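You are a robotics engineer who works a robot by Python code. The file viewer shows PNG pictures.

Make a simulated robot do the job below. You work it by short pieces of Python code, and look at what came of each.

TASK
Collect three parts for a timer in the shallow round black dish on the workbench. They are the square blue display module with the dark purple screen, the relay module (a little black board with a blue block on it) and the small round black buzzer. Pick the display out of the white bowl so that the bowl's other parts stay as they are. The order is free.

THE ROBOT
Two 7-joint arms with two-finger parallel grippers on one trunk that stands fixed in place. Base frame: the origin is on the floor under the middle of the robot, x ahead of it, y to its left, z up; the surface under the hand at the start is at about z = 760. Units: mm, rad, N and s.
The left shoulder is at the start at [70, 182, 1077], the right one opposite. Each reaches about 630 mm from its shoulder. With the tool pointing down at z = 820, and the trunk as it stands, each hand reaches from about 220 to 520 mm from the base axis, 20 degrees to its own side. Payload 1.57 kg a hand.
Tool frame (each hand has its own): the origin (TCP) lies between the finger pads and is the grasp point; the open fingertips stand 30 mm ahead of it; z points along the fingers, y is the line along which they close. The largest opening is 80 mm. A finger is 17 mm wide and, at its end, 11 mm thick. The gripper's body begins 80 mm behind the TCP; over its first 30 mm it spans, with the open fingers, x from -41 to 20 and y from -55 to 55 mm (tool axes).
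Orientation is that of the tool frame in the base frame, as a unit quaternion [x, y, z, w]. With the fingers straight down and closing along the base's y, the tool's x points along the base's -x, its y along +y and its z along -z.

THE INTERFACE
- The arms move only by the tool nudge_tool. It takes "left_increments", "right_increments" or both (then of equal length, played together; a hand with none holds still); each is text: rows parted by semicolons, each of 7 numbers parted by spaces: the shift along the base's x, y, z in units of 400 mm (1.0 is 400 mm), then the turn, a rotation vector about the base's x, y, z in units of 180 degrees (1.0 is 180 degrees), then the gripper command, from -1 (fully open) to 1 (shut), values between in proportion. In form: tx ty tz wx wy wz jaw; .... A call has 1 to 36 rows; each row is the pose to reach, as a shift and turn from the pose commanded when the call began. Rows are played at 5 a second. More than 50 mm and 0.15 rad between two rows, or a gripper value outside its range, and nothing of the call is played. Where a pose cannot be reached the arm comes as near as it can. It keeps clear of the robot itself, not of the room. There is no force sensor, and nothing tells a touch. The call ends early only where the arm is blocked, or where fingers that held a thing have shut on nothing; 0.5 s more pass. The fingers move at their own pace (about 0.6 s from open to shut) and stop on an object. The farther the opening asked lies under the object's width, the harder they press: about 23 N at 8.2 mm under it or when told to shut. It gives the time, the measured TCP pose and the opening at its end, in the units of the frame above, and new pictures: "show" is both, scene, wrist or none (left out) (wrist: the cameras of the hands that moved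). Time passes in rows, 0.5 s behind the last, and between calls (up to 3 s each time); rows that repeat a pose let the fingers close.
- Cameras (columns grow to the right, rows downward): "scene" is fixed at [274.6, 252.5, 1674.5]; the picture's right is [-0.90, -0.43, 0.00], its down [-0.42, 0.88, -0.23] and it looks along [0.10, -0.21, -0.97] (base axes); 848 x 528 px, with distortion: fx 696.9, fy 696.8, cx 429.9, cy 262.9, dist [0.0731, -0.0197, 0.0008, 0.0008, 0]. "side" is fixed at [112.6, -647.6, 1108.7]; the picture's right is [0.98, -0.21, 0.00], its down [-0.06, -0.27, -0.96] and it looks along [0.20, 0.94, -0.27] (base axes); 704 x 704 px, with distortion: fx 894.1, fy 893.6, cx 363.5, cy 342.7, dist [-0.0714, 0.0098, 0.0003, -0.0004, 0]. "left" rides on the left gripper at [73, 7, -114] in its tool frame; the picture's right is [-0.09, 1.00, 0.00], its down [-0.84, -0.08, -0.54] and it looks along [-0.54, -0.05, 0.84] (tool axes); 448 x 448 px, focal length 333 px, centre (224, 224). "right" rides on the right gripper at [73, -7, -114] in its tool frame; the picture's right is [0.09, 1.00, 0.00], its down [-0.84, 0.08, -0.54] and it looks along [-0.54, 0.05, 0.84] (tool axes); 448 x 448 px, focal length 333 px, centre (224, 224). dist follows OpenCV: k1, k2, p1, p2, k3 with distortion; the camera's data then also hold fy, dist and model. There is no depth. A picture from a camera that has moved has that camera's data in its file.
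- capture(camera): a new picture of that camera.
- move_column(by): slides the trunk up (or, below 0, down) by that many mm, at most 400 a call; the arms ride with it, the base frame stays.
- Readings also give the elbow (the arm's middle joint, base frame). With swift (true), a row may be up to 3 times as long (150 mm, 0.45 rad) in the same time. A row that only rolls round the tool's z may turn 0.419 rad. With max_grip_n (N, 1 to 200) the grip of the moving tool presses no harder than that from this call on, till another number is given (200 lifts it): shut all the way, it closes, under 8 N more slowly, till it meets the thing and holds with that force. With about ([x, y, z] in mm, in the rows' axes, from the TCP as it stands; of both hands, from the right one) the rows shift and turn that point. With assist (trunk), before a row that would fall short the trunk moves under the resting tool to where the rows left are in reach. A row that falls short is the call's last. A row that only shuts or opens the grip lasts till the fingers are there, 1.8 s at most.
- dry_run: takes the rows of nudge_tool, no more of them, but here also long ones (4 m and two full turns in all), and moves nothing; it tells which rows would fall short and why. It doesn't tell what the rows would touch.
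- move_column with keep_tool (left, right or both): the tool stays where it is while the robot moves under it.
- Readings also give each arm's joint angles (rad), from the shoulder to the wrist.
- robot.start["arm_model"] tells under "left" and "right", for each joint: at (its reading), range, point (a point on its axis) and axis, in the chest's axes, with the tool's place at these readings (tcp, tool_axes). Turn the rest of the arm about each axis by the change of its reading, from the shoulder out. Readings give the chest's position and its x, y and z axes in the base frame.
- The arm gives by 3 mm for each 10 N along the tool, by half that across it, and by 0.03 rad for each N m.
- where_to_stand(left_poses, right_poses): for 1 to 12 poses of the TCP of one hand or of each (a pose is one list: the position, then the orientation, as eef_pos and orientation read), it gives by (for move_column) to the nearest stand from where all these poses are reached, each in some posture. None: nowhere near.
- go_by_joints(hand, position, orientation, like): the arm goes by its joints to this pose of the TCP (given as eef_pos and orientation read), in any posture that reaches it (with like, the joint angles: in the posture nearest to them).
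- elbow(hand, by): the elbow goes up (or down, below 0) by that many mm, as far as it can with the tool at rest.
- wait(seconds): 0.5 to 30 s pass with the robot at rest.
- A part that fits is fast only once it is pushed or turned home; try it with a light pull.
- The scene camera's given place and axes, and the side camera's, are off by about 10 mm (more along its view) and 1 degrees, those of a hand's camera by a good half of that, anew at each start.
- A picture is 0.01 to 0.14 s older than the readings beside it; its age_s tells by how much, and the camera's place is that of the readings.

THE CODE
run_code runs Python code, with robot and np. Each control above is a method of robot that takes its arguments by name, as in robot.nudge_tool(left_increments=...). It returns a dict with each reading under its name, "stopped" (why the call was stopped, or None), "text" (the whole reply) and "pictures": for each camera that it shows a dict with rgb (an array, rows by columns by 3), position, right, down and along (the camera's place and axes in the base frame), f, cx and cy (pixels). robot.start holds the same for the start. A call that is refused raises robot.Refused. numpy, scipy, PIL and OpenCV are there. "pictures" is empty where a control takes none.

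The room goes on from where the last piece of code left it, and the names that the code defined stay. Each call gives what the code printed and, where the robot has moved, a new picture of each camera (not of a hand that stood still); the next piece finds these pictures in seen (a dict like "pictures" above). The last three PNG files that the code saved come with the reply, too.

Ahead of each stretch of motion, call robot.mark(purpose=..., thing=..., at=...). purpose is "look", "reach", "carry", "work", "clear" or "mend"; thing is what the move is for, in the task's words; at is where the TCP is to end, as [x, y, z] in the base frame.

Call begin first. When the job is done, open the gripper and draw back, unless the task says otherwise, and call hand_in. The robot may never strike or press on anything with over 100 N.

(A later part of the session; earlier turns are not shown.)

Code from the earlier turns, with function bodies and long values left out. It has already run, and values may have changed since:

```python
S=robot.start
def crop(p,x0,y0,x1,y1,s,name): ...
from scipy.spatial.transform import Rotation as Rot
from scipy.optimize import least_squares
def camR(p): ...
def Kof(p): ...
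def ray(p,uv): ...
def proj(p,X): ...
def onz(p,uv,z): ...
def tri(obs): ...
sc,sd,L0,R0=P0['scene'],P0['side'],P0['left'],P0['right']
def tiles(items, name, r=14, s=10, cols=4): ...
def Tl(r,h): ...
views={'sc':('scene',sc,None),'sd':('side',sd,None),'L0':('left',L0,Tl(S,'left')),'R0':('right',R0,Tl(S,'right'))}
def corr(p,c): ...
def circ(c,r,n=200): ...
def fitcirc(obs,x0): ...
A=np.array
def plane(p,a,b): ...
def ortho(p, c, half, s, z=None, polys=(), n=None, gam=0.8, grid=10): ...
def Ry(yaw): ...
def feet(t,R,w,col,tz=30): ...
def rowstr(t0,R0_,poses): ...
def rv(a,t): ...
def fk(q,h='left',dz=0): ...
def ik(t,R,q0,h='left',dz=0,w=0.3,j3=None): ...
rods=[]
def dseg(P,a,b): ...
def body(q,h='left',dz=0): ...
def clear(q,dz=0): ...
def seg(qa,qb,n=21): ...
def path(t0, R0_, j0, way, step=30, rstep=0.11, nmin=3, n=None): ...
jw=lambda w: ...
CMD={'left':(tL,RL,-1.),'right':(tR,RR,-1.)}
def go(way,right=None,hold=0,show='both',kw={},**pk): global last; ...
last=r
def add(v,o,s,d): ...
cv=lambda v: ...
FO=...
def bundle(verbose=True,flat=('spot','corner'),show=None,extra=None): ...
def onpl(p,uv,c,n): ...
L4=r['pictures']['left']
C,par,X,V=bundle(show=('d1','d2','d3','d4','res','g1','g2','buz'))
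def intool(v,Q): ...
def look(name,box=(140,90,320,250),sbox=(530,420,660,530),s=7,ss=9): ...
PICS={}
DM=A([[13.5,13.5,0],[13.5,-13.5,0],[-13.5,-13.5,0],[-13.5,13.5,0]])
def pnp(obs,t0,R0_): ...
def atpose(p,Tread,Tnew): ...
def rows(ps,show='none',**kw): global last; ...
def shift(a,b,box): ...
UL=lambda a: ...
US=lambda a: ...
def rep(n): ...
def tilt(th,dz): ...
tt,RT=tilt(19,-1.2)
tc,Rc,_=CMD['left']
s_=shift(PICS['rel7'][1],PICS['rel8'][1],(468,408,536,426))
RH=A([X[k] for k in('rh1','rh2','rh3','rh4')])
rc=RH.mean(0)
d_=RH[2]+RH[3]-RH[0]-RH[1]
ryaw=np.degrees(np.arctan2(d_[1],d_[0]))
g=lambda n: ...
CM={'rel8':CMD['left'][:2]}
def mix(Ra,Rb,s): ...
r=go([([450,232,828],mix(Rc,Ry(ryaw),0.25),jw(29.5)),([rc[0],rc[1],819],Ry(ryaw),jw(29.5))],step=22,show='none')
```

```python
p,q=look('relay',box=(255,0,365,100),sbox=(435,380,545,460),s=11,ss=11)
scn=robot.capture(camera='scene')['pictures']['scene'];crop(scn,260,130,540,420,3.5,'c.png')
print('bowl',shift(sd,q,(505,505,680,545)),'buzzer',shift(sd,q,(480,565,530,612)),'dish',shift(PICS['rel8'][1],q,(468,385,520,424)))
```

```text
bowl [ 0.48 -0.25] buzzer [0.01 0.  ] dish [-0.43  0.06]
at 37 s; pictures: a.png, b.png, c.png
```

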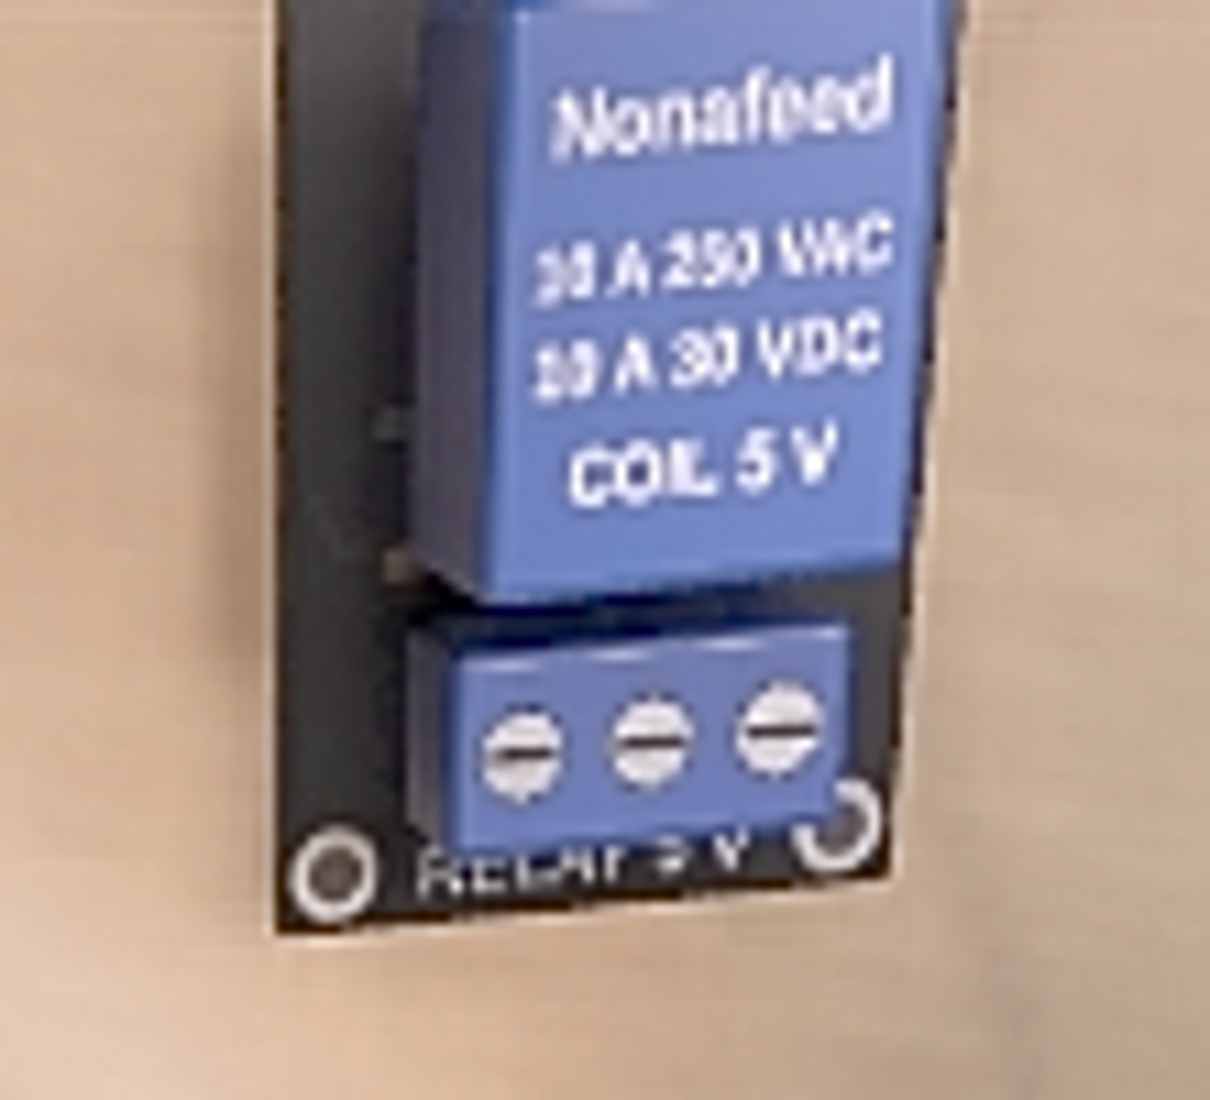

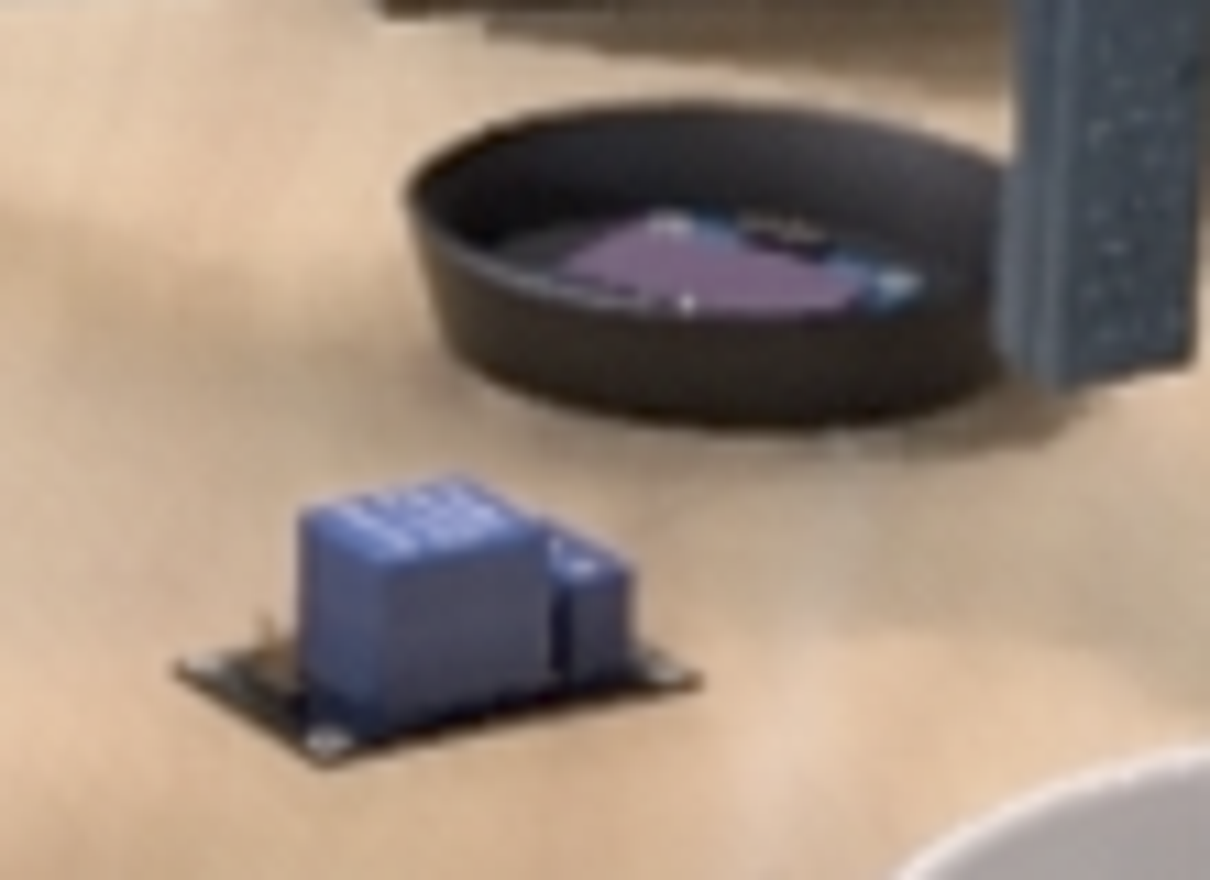

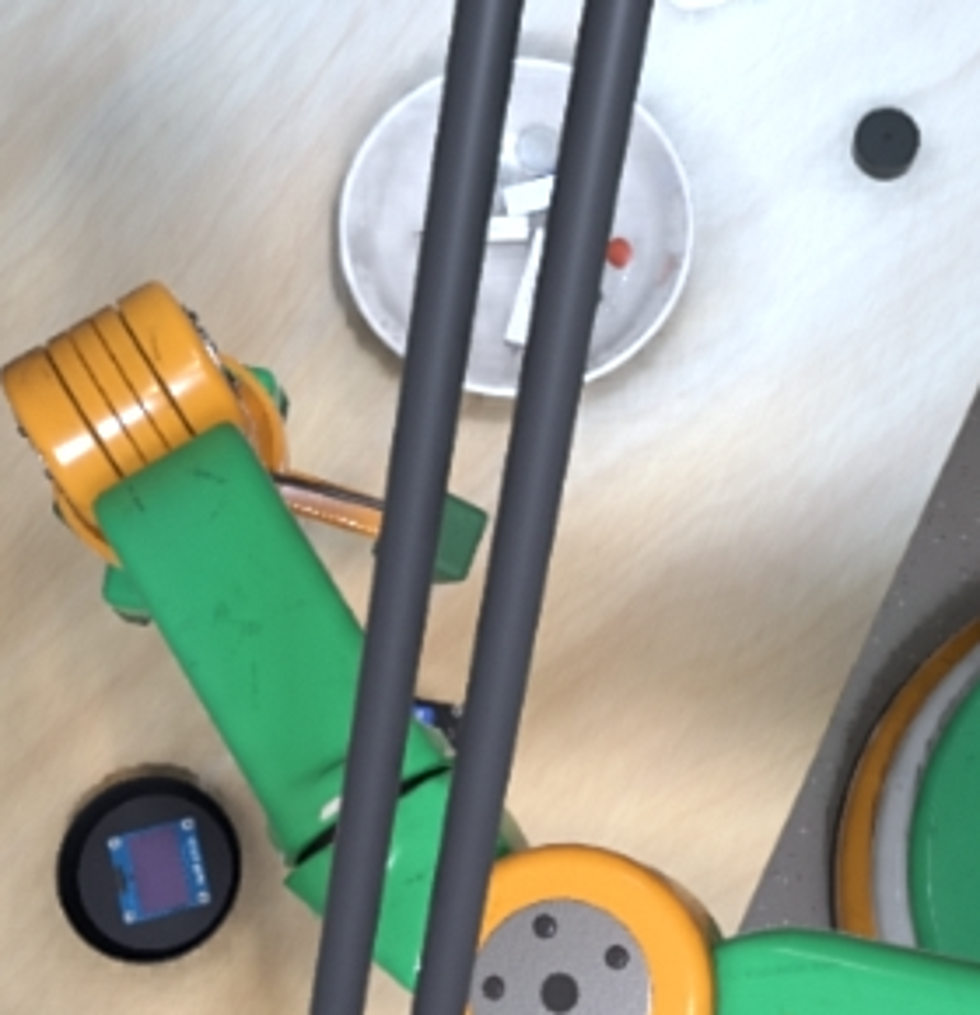

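```python
RM=A([[19,-10.5,0],[19,10.5,0],[-19,10.5,0],[-19,-10.5,0]],float)
Uw=lambda a:A([255,0])+A(a)/11;Us=lambda a:A([435,380])+A(a)/11
def midcam(n,s=0.6):
    p=corr(PICS[n][0],C['left']);T=PICS[n][2];return atpose(p,T,(T[0]+s*(CM[n][0]-T[0]),mix(T[1],CM[n][1],s)))
pc=midcam('relay')
rt,rR,e=pnp([(pc,RM[[3,2]],Uw([(333,873),(838,825)])),(q,RM[[0,1,3]],Us([(326,742),(203,666),(666,675)]))],A([390,170,761.]),Ry(15));ryaw=np.degrees(np.arctan2(-rR[1,0],-rR[0,0]));print(rt,ryaw,rR[:,2],e)
for u,v in(((505,8),(385,566)),((485,605),(552,535)),((900,562),(462,474))):
    Q,e=tri([(pc,Uw(u)),(q,Us(v))]);print(Q,(Q-rt)@Ry(ryaw),e)
for u in((273,937),(893,880)):print((onz(pc,Uw(u),rt[2])-rt)@Ry(ryaw))
qq=A(last['left_joint angles'])
def lampgap(qq):
    P=fk(qq)[2];s=np.linspace(0,1,30)[:,None]
    return min((dseg(P[3]+s*(P[5]-P[3]),*rods[0]).min()-30-4),dseg(P[3:4],*rods[0])[0]-42-4)
for t,y in(([rt[0],rt[1],800],ryaw),([rt[0],rt[1],825],ryaw),([420,215,835],45),([447,258,820],72),([447,258,803],72)):
    qq,e=ik(A(t,float),Ry(y),qq);print(qq,lampgap(qq))
```

```text
[394.26 172.79 760.31] 15.02915814177122 [-0.    0.01 -1.  ] [ 0.4 -0.4 -0.2  0.1  0.2  0.1  0.5 -0.1  0.3 -0.1]
[385.34 162.46 775.47] [ 11.3   -7.66 -15.16] [array([ 0.2, -0.4]), array([0.1, 0. ])]
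[403.28 167.44 775.2 ] [ -7.33  -7.51 -14.89] [array([ 0.2, -0.3]), array([0.1, 0. ])]
[399.11 181.88 776.19] [ -7.04   7.52 -15.88] [array([ 0.2, -0.2]), array([0.1, 0. ])]
[-21.51 -13.21   0.  ]
[-21.36  13.14   0.  ]
[ 1.33  0.71 -1.51  1.55  1.39 -1.47  1.11] 26.53247133955462
[ 1.38  0.72 -1.48  1.58  1.43 -1.54  1.12] 23.454194208932876
[ 1.41  0.74 -1.45  1.37  1.45 -1.56  1.41] 17.86067425164213
[ 1.39  0.68 -1.44  1.03  1.44 -1.51  1.59] 12.3415422635546
[ 1.35  0.67 -1.45  1.    1.43 -1.46  1.58] 15.219877938942766
at 37 s; pictures: none, as the robot has not moved
```

```python
qq=A(last['left_joint angles'])
for t,y in(([454,257,818],40),([447,255,822],105),([468,260.5,825],15),([450,251,822],-25),([459.5,271,825],65)):
    q_,e=ik(A(t,float),Ry(y),qq);print(t,q_,lampgap(q_))
gR=Ry(ryaw);gt=rt+gR@[1.0,0,-15.3+7.5-30]
robot.mark(purpose='reach',thing='relay module',at=gt.round(1).tolist())
r=go([(gt+[14,-5,21],gR,jw(29.5)),(gt+[0,0,14],gR,jw(29.5))],step=18,show='none')
p,q=look('relay2',box=(160,100,300,240),sbox=(435,380,545,460),s=8,ss=11);CM['relay2']=CMD['left'][:2]
print((proj(midcam('relay2'),rt+RM@gR.T)-[160,100])*8)
```

```text
[454, 257, 818] [ 1.4   0.64 -1.46  0.94  1.45 -1.5   1.  ] 17.863152175672234
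[447, 255, 822] [ 1.38  0.68 -1.42  1.04  1.43 -1.52  2.18] 13.495403189332514
[468, 260.5, 825] [ 1.43  0.54 -1.46  0.73  1.46 -1.5   0.45] 27.857367894928927
[450, 251, 822] [ 1.41  0.66 -1.48  1.01  1.47 -1.5  -0.09] 16.39895617459804
[459.5, 271, 825] [ 1.41  0.62 -1.44  0.83  1.45 -1.51  1.34] 16.61527971429338
6 rows; stopped None pos [393.4, 172.3, 815.1] cmd [393.3  172.53 812.11] rot err [-0.13  0.1   0.26] w 30.9 q [1.346, 0.735, -1.473, 1.607, 1.401, -1.522, 1.133] elbow [242.0, 312.7, 1038.5] chest [3.0, -0.2, 1074.9]
[[343.12 310.92]
 [681.63 280.08]
 [712.61 815.01]
 [411.95 839.5 ]]
at 38 s; pictures: scene, left, side, a.png, b.png
```

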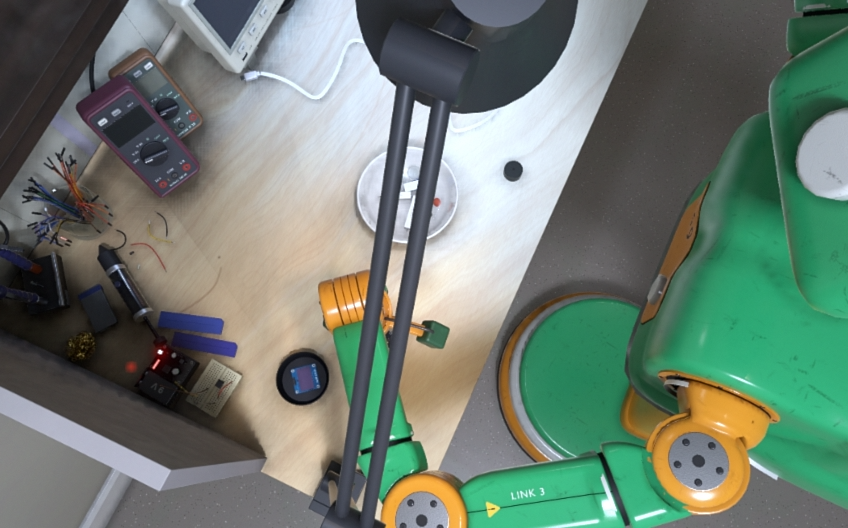

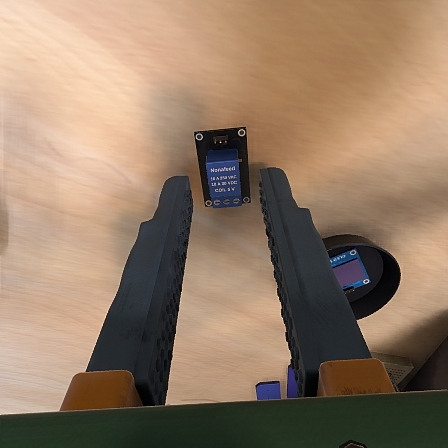

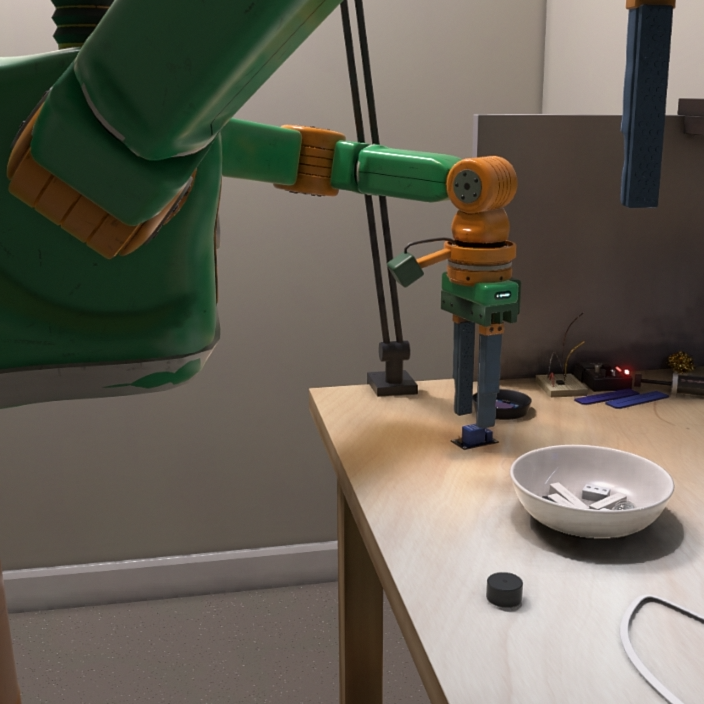

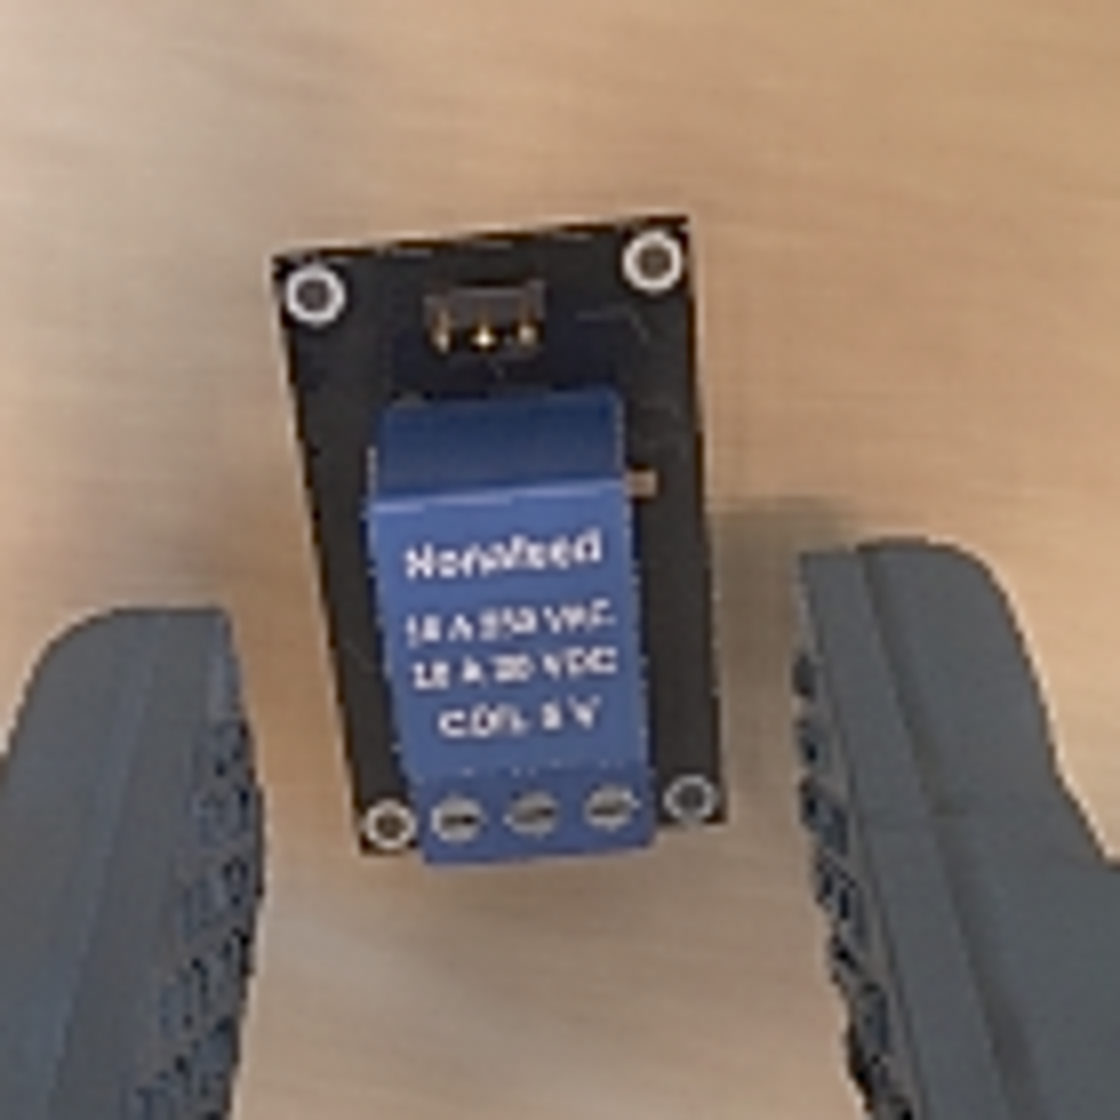

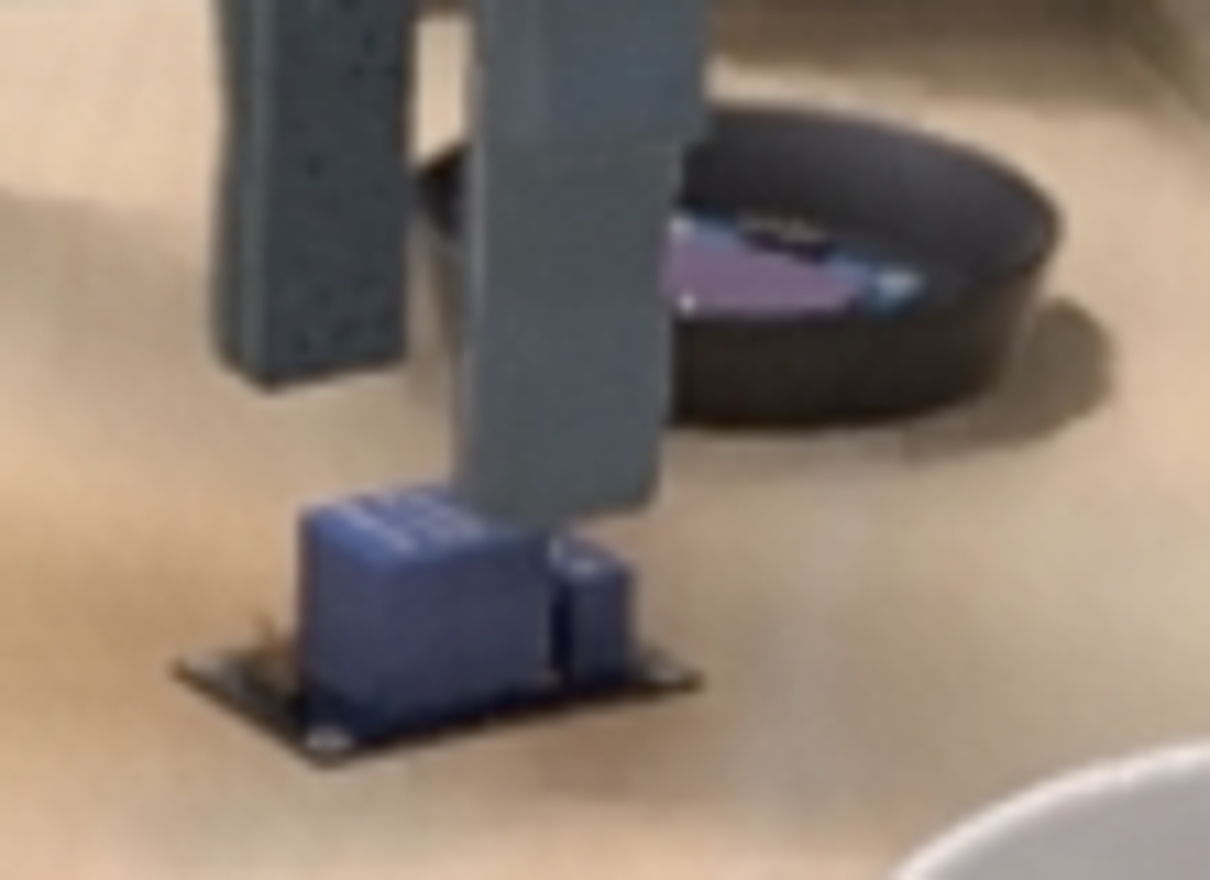

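```python
def toolcam(n): return atpose(corr(PICS[n][0],C['left']),PICS[n][2],(np.zeros(3),np.eye(3)))
a,B,e=pnp([(toolcam('relay2'),RM,A([160,100])+A([(315,295),(654,261),(691,798),(390,823)])/8)],A([0,0,52.]),np.eye(3));print(a,np.degrees(Rot.from_matrix(B).as_rotvec()),e)
tc,Rc,_=CMD['left'];d_=a-[-1,0,37.5];print(d_)
assert np.abs(d_[:2]).max()<4 and 12<d_[2]<18
gt=tc+Rc@d_
r=go([(gt,Rc,jw(24))],n=3,show='none')
r=rows([(gt,Rc,1)],max_grip_n=10)
p,q=look('relay3',box=(160,100,300,240),sbox=(435,380,545,460),s=8,ss=11);CM['relay3']=CMD['left'][:2]
```

```text
[ 0.19 -1.38 53.28] [-0.09  0.45 -0.21] [-0.  -0.1  0.   0.1 -0.  -0.1  0.   0.1]
[ 1.19 -1.38 15.78]
3 rows; stopped None pos [393.0, 171.4, 797.2] cmd [392.5  170.89 796.33] rot err [-0.03  0.23  0.26] w 23.9 q [1.304, 0.717, -1.489, 1.578, 1.37, -1.48, 1.126] elbow [244.9, 305.8, 1029.7] chest [3.0, -0.2, 1074.9]
stopped None pos [392.2, 172.3, 797.9] w 14.9
at 41 s; pictures: scene, left, side, a.png, b.png
```

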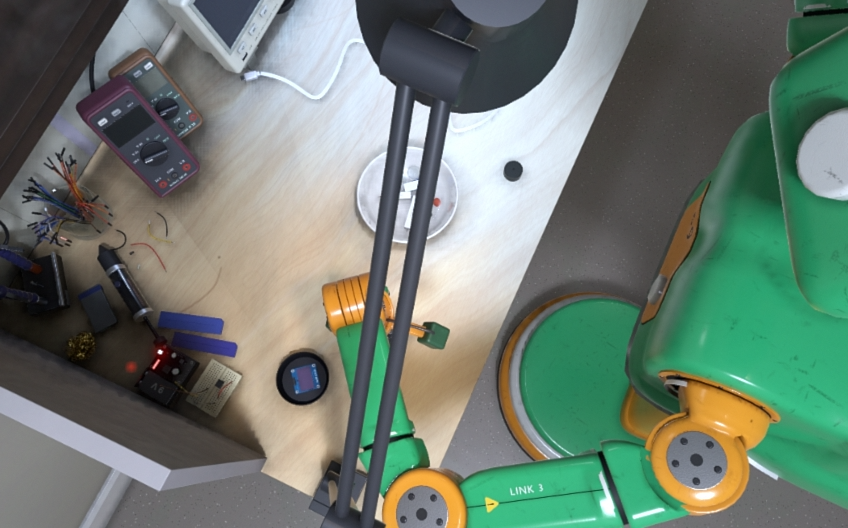

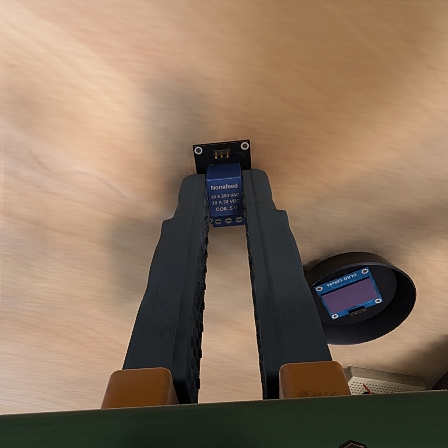

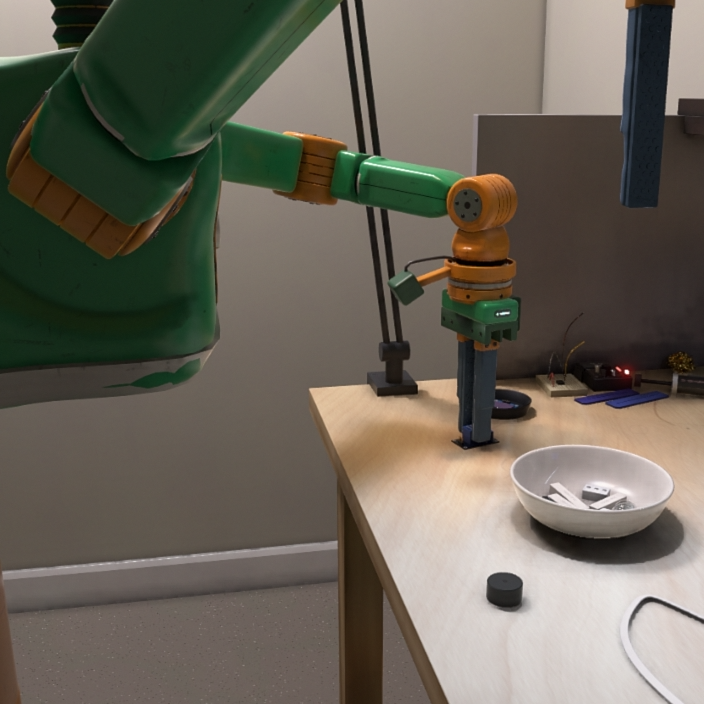

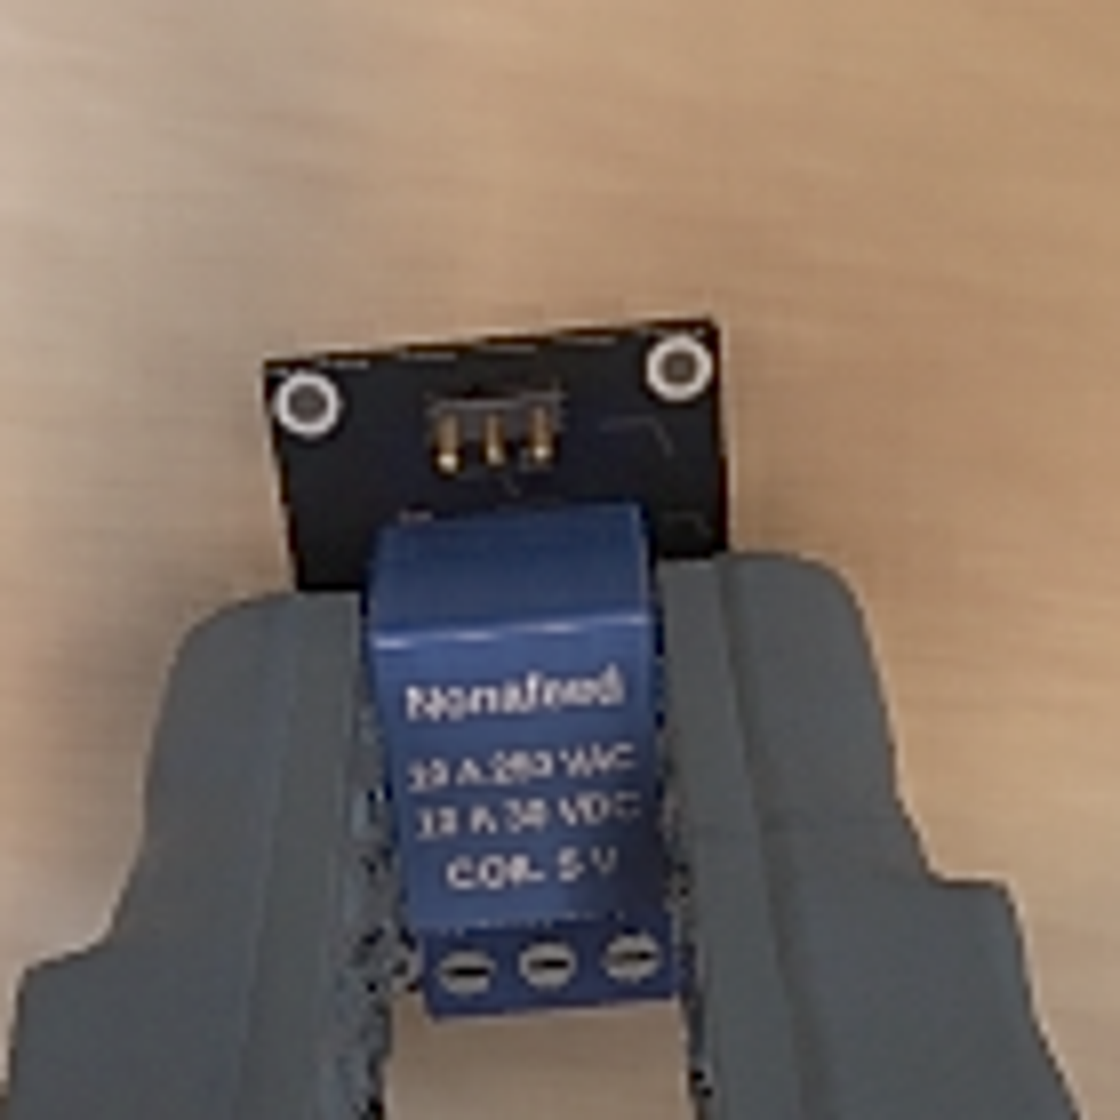

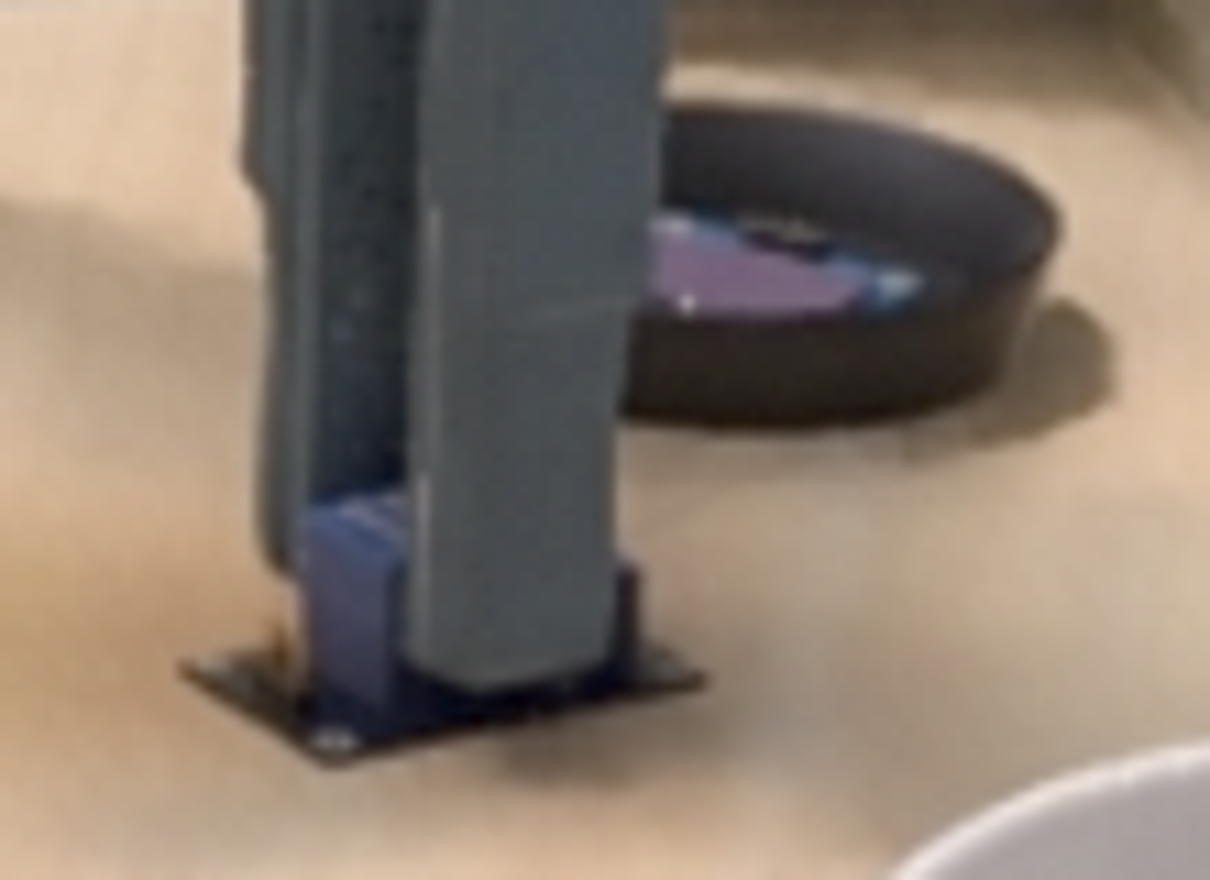

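```python
dirv=lambda a:A([np.cos(np.radians(a)),np.sin(np.radians(a)),0])
uy=-25;dc3=A([452.6,256.5,0]);pt_=dc3+5.3*dirv(uy-90)+Ry(uy)@[1,0,0]
robot.mark(purpose='carry',thing='relay module',at=[round(pt_[0],1),round(pt_[1],1),805])
tc,Rc,_=CMD['left']
r=go([(tc+[4,6,22],Ry(10),1),([424,214,830],Ry(-10),1),(pt_+[0,0,821],Ry(uy),1)],step=20,show='none')
p,q=look('relay4',box=(130,90,320,260),sbox=(450,350,560,440),ss=11);CM['relay4']=CMD['left'][:2]
```

```text
9 rows; stopped None pos [451.3, 252.0, 821.6] cmd [449.45 252.12 821.  ] rot err [ 0.   -0.   -0.29] w 14.9 q [1.401, 0.688, -1.468, 1.047, 1.459, -1.497, -0.086] elbow [251.3, 303.8, 1047.8] chest [2.8, -2.9, 1076.6]
at 43 s; pictures: scene, left, side, a.png, b.png
```

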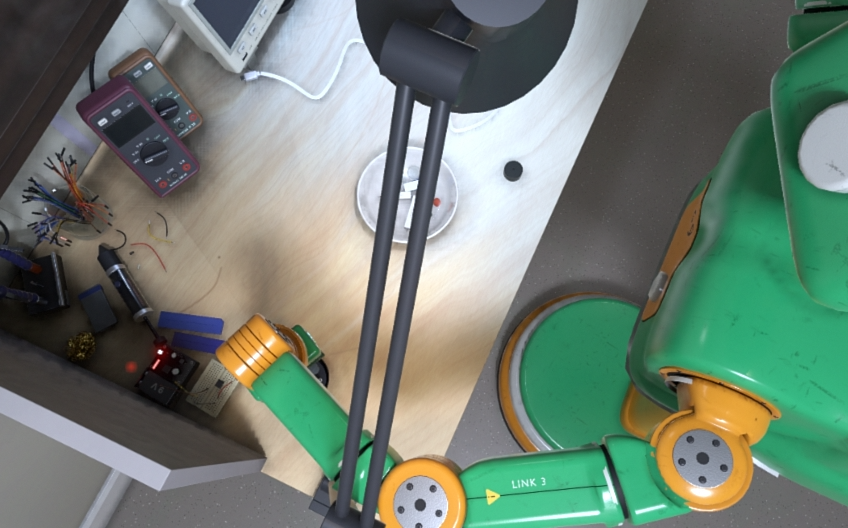

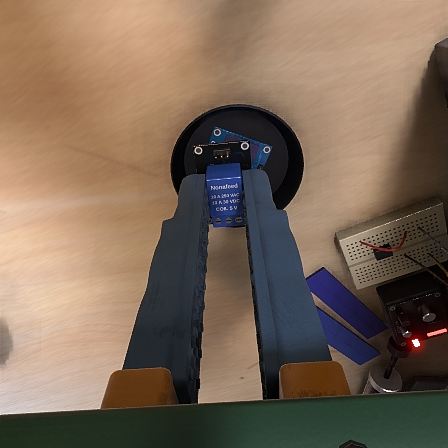

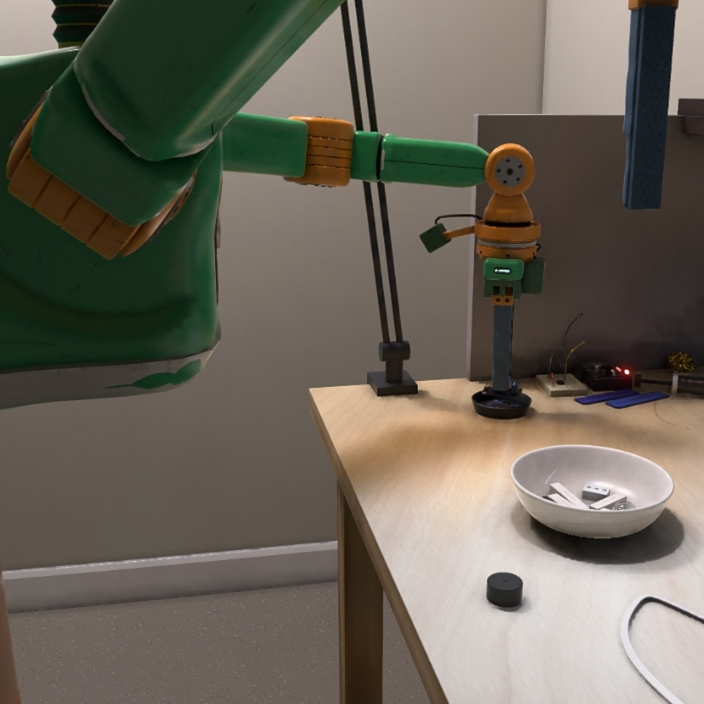

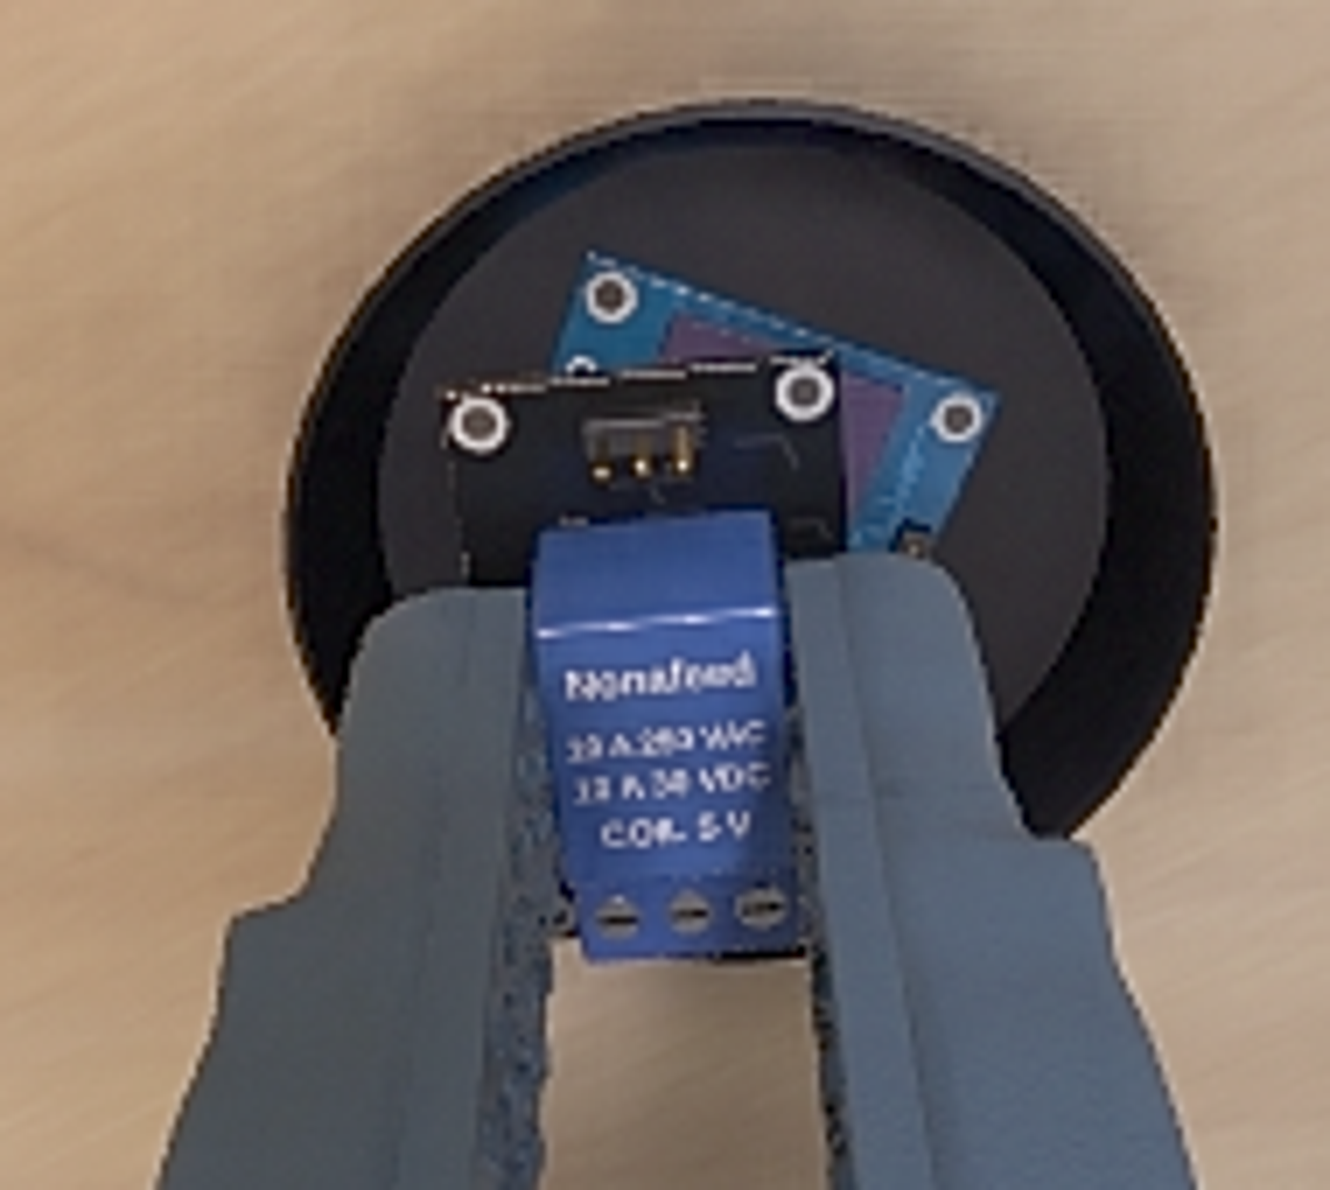

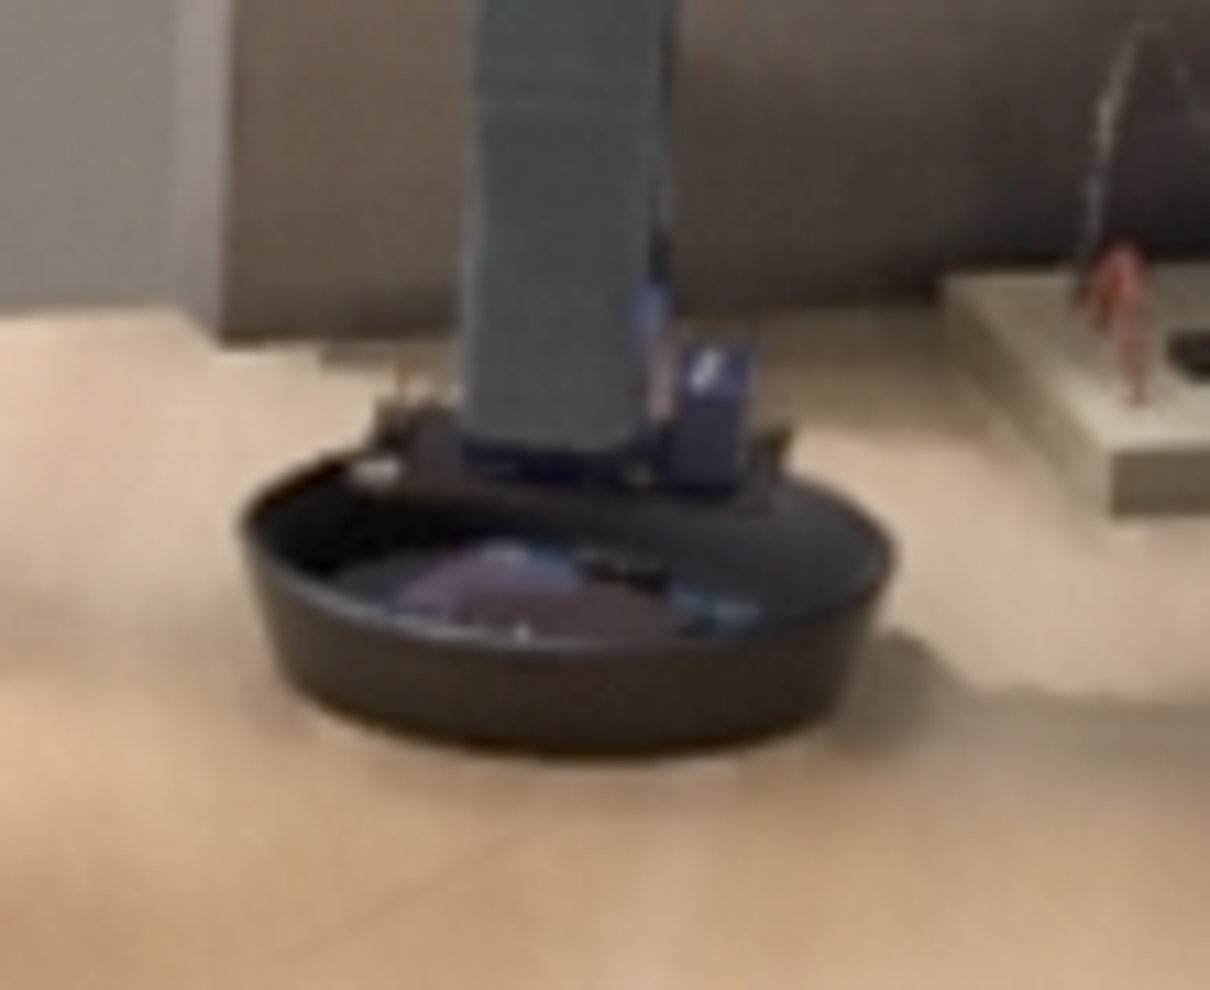

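```python
U=lambda a:A([130,90])+A(a,float)/7
OB={'rel8':dict(h=([0,1,2,3],[(852,319),(441,353),(496,644),(857,615)]),rim=[(665,166),(166,560),(1165,520),(660,902),(470,873),(880,860)],fl=[(660,755),(270,480),(1055,440),(470,723),(870,704)]),
'rel7':dict(h=([0,1,2,3],[(862,450),(436,484),(490,769),(866,740)]),rim=[(670,307),(144,680),(1186,670),(660,1028),(430,994),(930,975)],fl=[(660,874),(470,842),(900,812),(252,580)]),
'relay4':dict(h=([0,3],[(611,297),(956,417)]),rim=[(750,97),(284,530),(1217,520),(760,961),(1100,803),(320,703),(400,245),(1090,237)],fl=[(750,145),(380,500),(1111,490),(1040,690),(1000,240)])}
CM['rel7']=(tt,RT)
def cd(p,c,r,uvs):
    pr=proj(p,circ(c,r,721));o=[]
    for u in uvs:
        i=np.argmin(np.linalg.norm(pr[:-1]-u,axis=1));t=pr[i+1]-pr[i];t/=np.linalg.norm(t);d=u-pr[i];o.append(t[0]*d[1]-t[1]*d[0])
    return o
def f(x):
    a,b,hr,hf,rr_,rf,yw=x[:7];r=[]
    for i,(n,o) in enumerate(OB.items()):
        p=midcam(n,0.5);c=x[7+4*i:10+4*i];R=Ry(yw+x[10+4*i]);r.append(x[10+4*i])
        r+=list(3*(proj(p,c+DM[o['h'][0]]@R.T)-U(o['h'][1])).ravel())
        r+=cd(p,c+R@[a,b,-hr],rr_,U(o['rim']))+cd(p,c+R@[a,b,-hf],rf,U(o['fl']))
    return r
s=least_squares(f,[-2,0,8,-2,34,28,40]+[451,255,764,0]*3);print(s.x,np.abs(s.fun).max())
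Tm=(PICS['relay4'][2][0]*.5+CM['relay4'][0]*.5,mix(PICS['relay4'][2][1],CM['relay4'][1],.5))
cD=s.x[15:18];cdish=cD+Ry(s.x[6]+s.x[18])@[s.x[0],s.x[1],0]
a,B,e=pnp([(toolcam('relay4'),A([RM[0],RM[1],RM[3],[11.4,-7.5,-15.3],[11.4,7.5,-15.3]]),U([(479,423),(804,392),(552,913),(534,632),(784,608)]))],A([0,0,37.]),np.eye(3));print('relay in tool',a,np.degrees(Rot.from_matrix(B).as_rotvec()),e)
a2=least_squares(lambda x:(proj(toolcam('relay4'),x+RM[:2])-U([(479,423),(804,392)])).ravel(),[0,0,37.]).x;print(a2)
print('dish centre at display top, in tool',(cdish-Tm[0])@Tm[1],cdish)
```

```text
[ -1.93  -0.09   8.26  -2.28  33.79  27.93  39.68 451.88 255.74 764.76  -0.02 451.95 254.93 764.46  -0.22 450.39 254.97 764.77   0.24] 0.959453226292067
relay in tool [-0.32 -1.6  35.64] [ 1.    0.65 -0.26] [ 0.   0.1  0.1 -0.2 -0.1  0.1  0.2  0.  -0.3  0. ]
[-0.45 -1.74 35.69]
dish centre at display top, in tool [ 0.33  4.35 56.53] [451.92 256.14 764.77]
at 43 s; pictures: none, as the robot has not moved
```

```python
I0=(np.zeros(3),np.eye(3));TC=atpose(corr(L4,C['left']),views['L4'][2],I0)
print(TC['position'],atpose(corr(L0,C['left']),Tl(S,'left'),I0)['position'],toolcam('relay4')['position'])
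def midcam(n,s=0): return atpose(TC,I0,CM[n])
s=least_squares(f,[-2,0,8,-2,34,28,40]+[451,255,764,0]*3);print(s.x,np.abs(s.fun).max());DISH=s.x[:7]
Tm=CM['relay4'];cD=s.x[15:18];cdish=cD+Ry(s.x[6]+s.x[18])@[s.x[0],s.x[1],0]
a,B,e=pnp([(TC,A([RM[0],RM[1],RM[3],[11.4,-7.5,-15.3],[11.4,7.5,-15.3]]),U([(479,423),(804,392),(552,913),(534,632),(784,608)]))],A([0,0,37.]),np.eye(3));print('relay in tool',a,np.degrees(Rot.from_matrix(B).as_rotvec()),e)
ct=(cdish-Tm[0])@Tm[1];print('dish centre at display top, in tool',ct,cdish)
```

```text
[  71.58    6.03 -109.06] [  71.88    5.51 -107.22] [  72.55    3.77 -108.05]
[ -1.93  -0.08   8.25  -2.27  33.79  27.93  39.53 451.49 256.23 765.96  -0.1  451.   255.6  765.57  -0.29 451.11 256.37 765.43   0.39] 0.949432780735938
relay in tool [-1.24  0.33 34.65] [ 1.06  0.67 -0.13] [ 0.   0.1  0.1 -0.2 -0.1  0.1  0.2  0.  -0.3  0. ]
dish centre at display top, in tool [-0.59  6.26 55.57] [452.64 257.54 765.43]
at 43 s; pictures: none, as the robot has not moved
```

```python
allv=[(views[v][1],views[v][2]) for v in views if views[v][0]=='left']+[(PICS[n][0],PICS[n][2]) for n in PICS]
ms=[atpose(p_,T,I0) for p_,T in allv];mp=A([m['position'] for m in ms]);print(mp.mean(0),mp.std(0))
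mR=Rot.from_matrix([camR(m) for m in ms]);print(np.degrees((mR*mR.mean().inv()).as_rotvec()).std(0));mR=mR.mean().as_matrix();mp=mp.mean(0);print(mR.T)
def handT(p_):
    R=camR(p_)@mR.T;return p_['position']-R@mp,R
for n in CM: print(n,handT(PICS[n][0])[0]-CM[n][0],PICS[n][2][0]-CM[n][0])
for v in views:
    if views[v][0]=='left': views[v]=('left',views[v][1],handT(views[v][1]))
views['L5']=('left',PICS['relay'][0],handT(PICS['relay'][0]));views['L6']=('left',PICS['relay2'][0],handT(PICS['relay2'][0]))
add('L5',(255,0),11,dict(n4=(333,873),n3=(838,825)));add('sd',(435,380),11,dict(n1=(326,742),n2=(203,666),n4=(666,675)));add('L6',(160,100),8,dict(n1=(315,295),n2=(654,261),n3=(691,798),n4=(390,823)))
for s_,uv in zip([(1,1,0),(-1,1,0)],Us([(268,391),(405,365)])): FO.append(('sd','L6',30.9,s_,uv,0.4))
for s_,uv in zip([(1,-1,0),(1,1,0)],A([150,100])+A([(306,607),(880,552)])/8): FO.append(('L5','L5',30.9,s_,uv,0.4))
C,par,X,V=bundle(show=('buz','n1','n2','n3','n4'))
TC=atpose(corr(L4,C['left']),handT(L4),I0);print(TC['position'])
def midcam(n,s=0): return corr(PICS[n][0],C['left'])
s=least_squares(f,[-2,0,8,-2,34,28,40]+[451,255,764,0]*3);print(s.x,np.abs(s.fun).max());DISH=s.x[:7]
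Tm=handT(PICS['relay4'][0]);cD=s.x[15:18];cdish=cD+Ry(s.x[6]+s.x[18])@[s.x[0],s.x[1],0]
a,B,e=pnp([(TC,A([RM[0],RM[1],RM[3],[11.4,-7.5,-15.3],[11.4,7.5,-15.3]]),U([(479,423),(804,392),(552,913),(534,632),(784,608)]))],A([0,0,37.]),np.eye(3));print('relay in tool',a,np.degrees(Rot.from_matrix(B).as_rotvec()),e)
ct=(cdish-Tm[0])@Tm[1];print('dish centre at display top, in tool',ct,cdish)
```

```text
[  73.22    6.69 -115.11] [0.6  1.03 0.71]
[0.08 0.08 0.06]
[[-0.09  1.   -0.  ]
 [-0.84 -0.08 -0.54]
 [-0.54 -0.05  0.84]]
rel8 [-0.54  0.4   0.19] [-0.45  0.5   1.1 ]
relay [-1.58 -1.8   0.4 ] [-0.67 -2.22  0.1 ]
relay2 [-0.81 -0.71  2.69] [ 0.1  -0.23  2.99]
relay3 [0.73 0.83 0.13] [-0.3   1.41  1.57]
relay4 [ 0.7  -0.71  0.43] [ 1.85 -0.12  0.6 ]
rel7 [0.86 0.45 0.  ] [1.35 0.8  0.5 ]
cost 58.69187065166183 g,w,tz,zt [  0.8    8.11  29.98 759.23] [0.1  0.08 0.49 0.76]
fing [[-0.1, -0.3], [-0.0, -1.2], [0.0, 0.9], [0.1, -0.6], [-0.1, -0.4], [-0.2, 0.2], [0.4, 0.1], [-0.5, 0.0], [-0.6, -0.0], [-0.7, 0.2], [0.6, -0.2], [1.1, -0.4], [0.0, 1.2], [-0.8, 0.5], [3.0, 0.4], [1.7, -1.2], [-0.7, 0.2], [0.3, 1.1], [1.3, -0.3], [0.3, 0.7], [-0.7, 0.4], [1.3, 0.4], [-1.7, -0.7], [-0.7, -0.3], [-0.5, 0.6], [1.3, 0.3], [-0.6, -0.3], [-0.6, 1.2]]
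scene [ 2.28 -0.39  0.97] [ 0.3  -0.08  0.58]
side [ 2.11 -3.8  -1.09] [-0.11 -0.76 -0.02]
left [-0.85 -2.13  7.03] [-0.63  0.08  0.13]
right [-2.58  7.24  8.7 ] [ 0.71  0.14 -0.47]
buz [ 322.08 -116.29  774.45] [0.36 0.5  0.74] {'sc': 0.1, 'sd': 0.2, 'R0': 0.5, 'R1': 0.7}
n4 [414.77 166.77 760.82] [0.32 0.34 0.68] {'L5': 0.0, 'sd': 0.2, 'L6': 0.1}
n3 [409.14 187.12 761.08] [0.39 0.4  0.97] {'L5': 0.1, 'L6': 0.1}
n1 [378.08 156.63 761.33] [0.32 0.36 0.67] {'sd': 0.1, 'L6': 0.0}
n2 [372.41 176.91 761.26] [0.32 0.38 0.7 ] {'sd': 0.1, 'L6': 0.0}
[  71.29    5.66 -108.05]
[ -1.92  -0.09   8.26  -2.29  33.78  27.94  39.66 451.61 256.65 765.12   0.06 452.56 256.05 764.59  -0.18 451.9  255.34 764.81   0.12] 0.9318666809847547
relay in tool [-1.42  0.04 35.71] [ 1.07  0.72 -0.2 ] [ 0.   0.1  0.1 -0.2 -0.1  0.1  0.2  0.  -0.3  0. ]
dish centre at display top, in tool [-0.76  5.97 56.63] [453.43 256.5  764.81]
at 43 s; pictures: none, as the robot has not moved
```

```python
tc,Rc,_=CMD['left'];pl_=tc+Rc@[0.66,0.6,17.3]
robot.mark(purpose='carry',thing='relay module',at=pl_.round(1).tolist())
r=go([(pl_,Rc,1)],n=4,show='none')
robot.mark(purpose='clear',thing='relay module',at=(pl_+[0,0,22]).round(1).tolist())
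r=rows([(pl_,Rc,jw(24)),(pl_+[0,0,4],Rc,jw(24)),(pl_+[0,0,13],Rc,jw(30)),(pl_+[-1,-3,23],Rc,jw(40))])
p,q=look('relay5',box=(130,90,320,260),sbox=(450,350,560,440),ss=11);CM['relay5']=CMD['left'][:2]
```

```text
4 rows; stopped None pos [450.2, 252.9, 804.9] cmd [449.11 252.94 803.7 ] rot err [ 0.2  -0.16 -0.18] w 15.0 q [1.361, 0.672, -1.471, 1.021, 1.445, -1.454, -0.091] elbow [249.1, 301.6, 1043.6] chest [1.9, -0.9, 1076.8]
stopped None pos [448.4, 247.9, 827.7] w 40.0
at 46 s; pictures: scene, left, side, a.png, b.png
```

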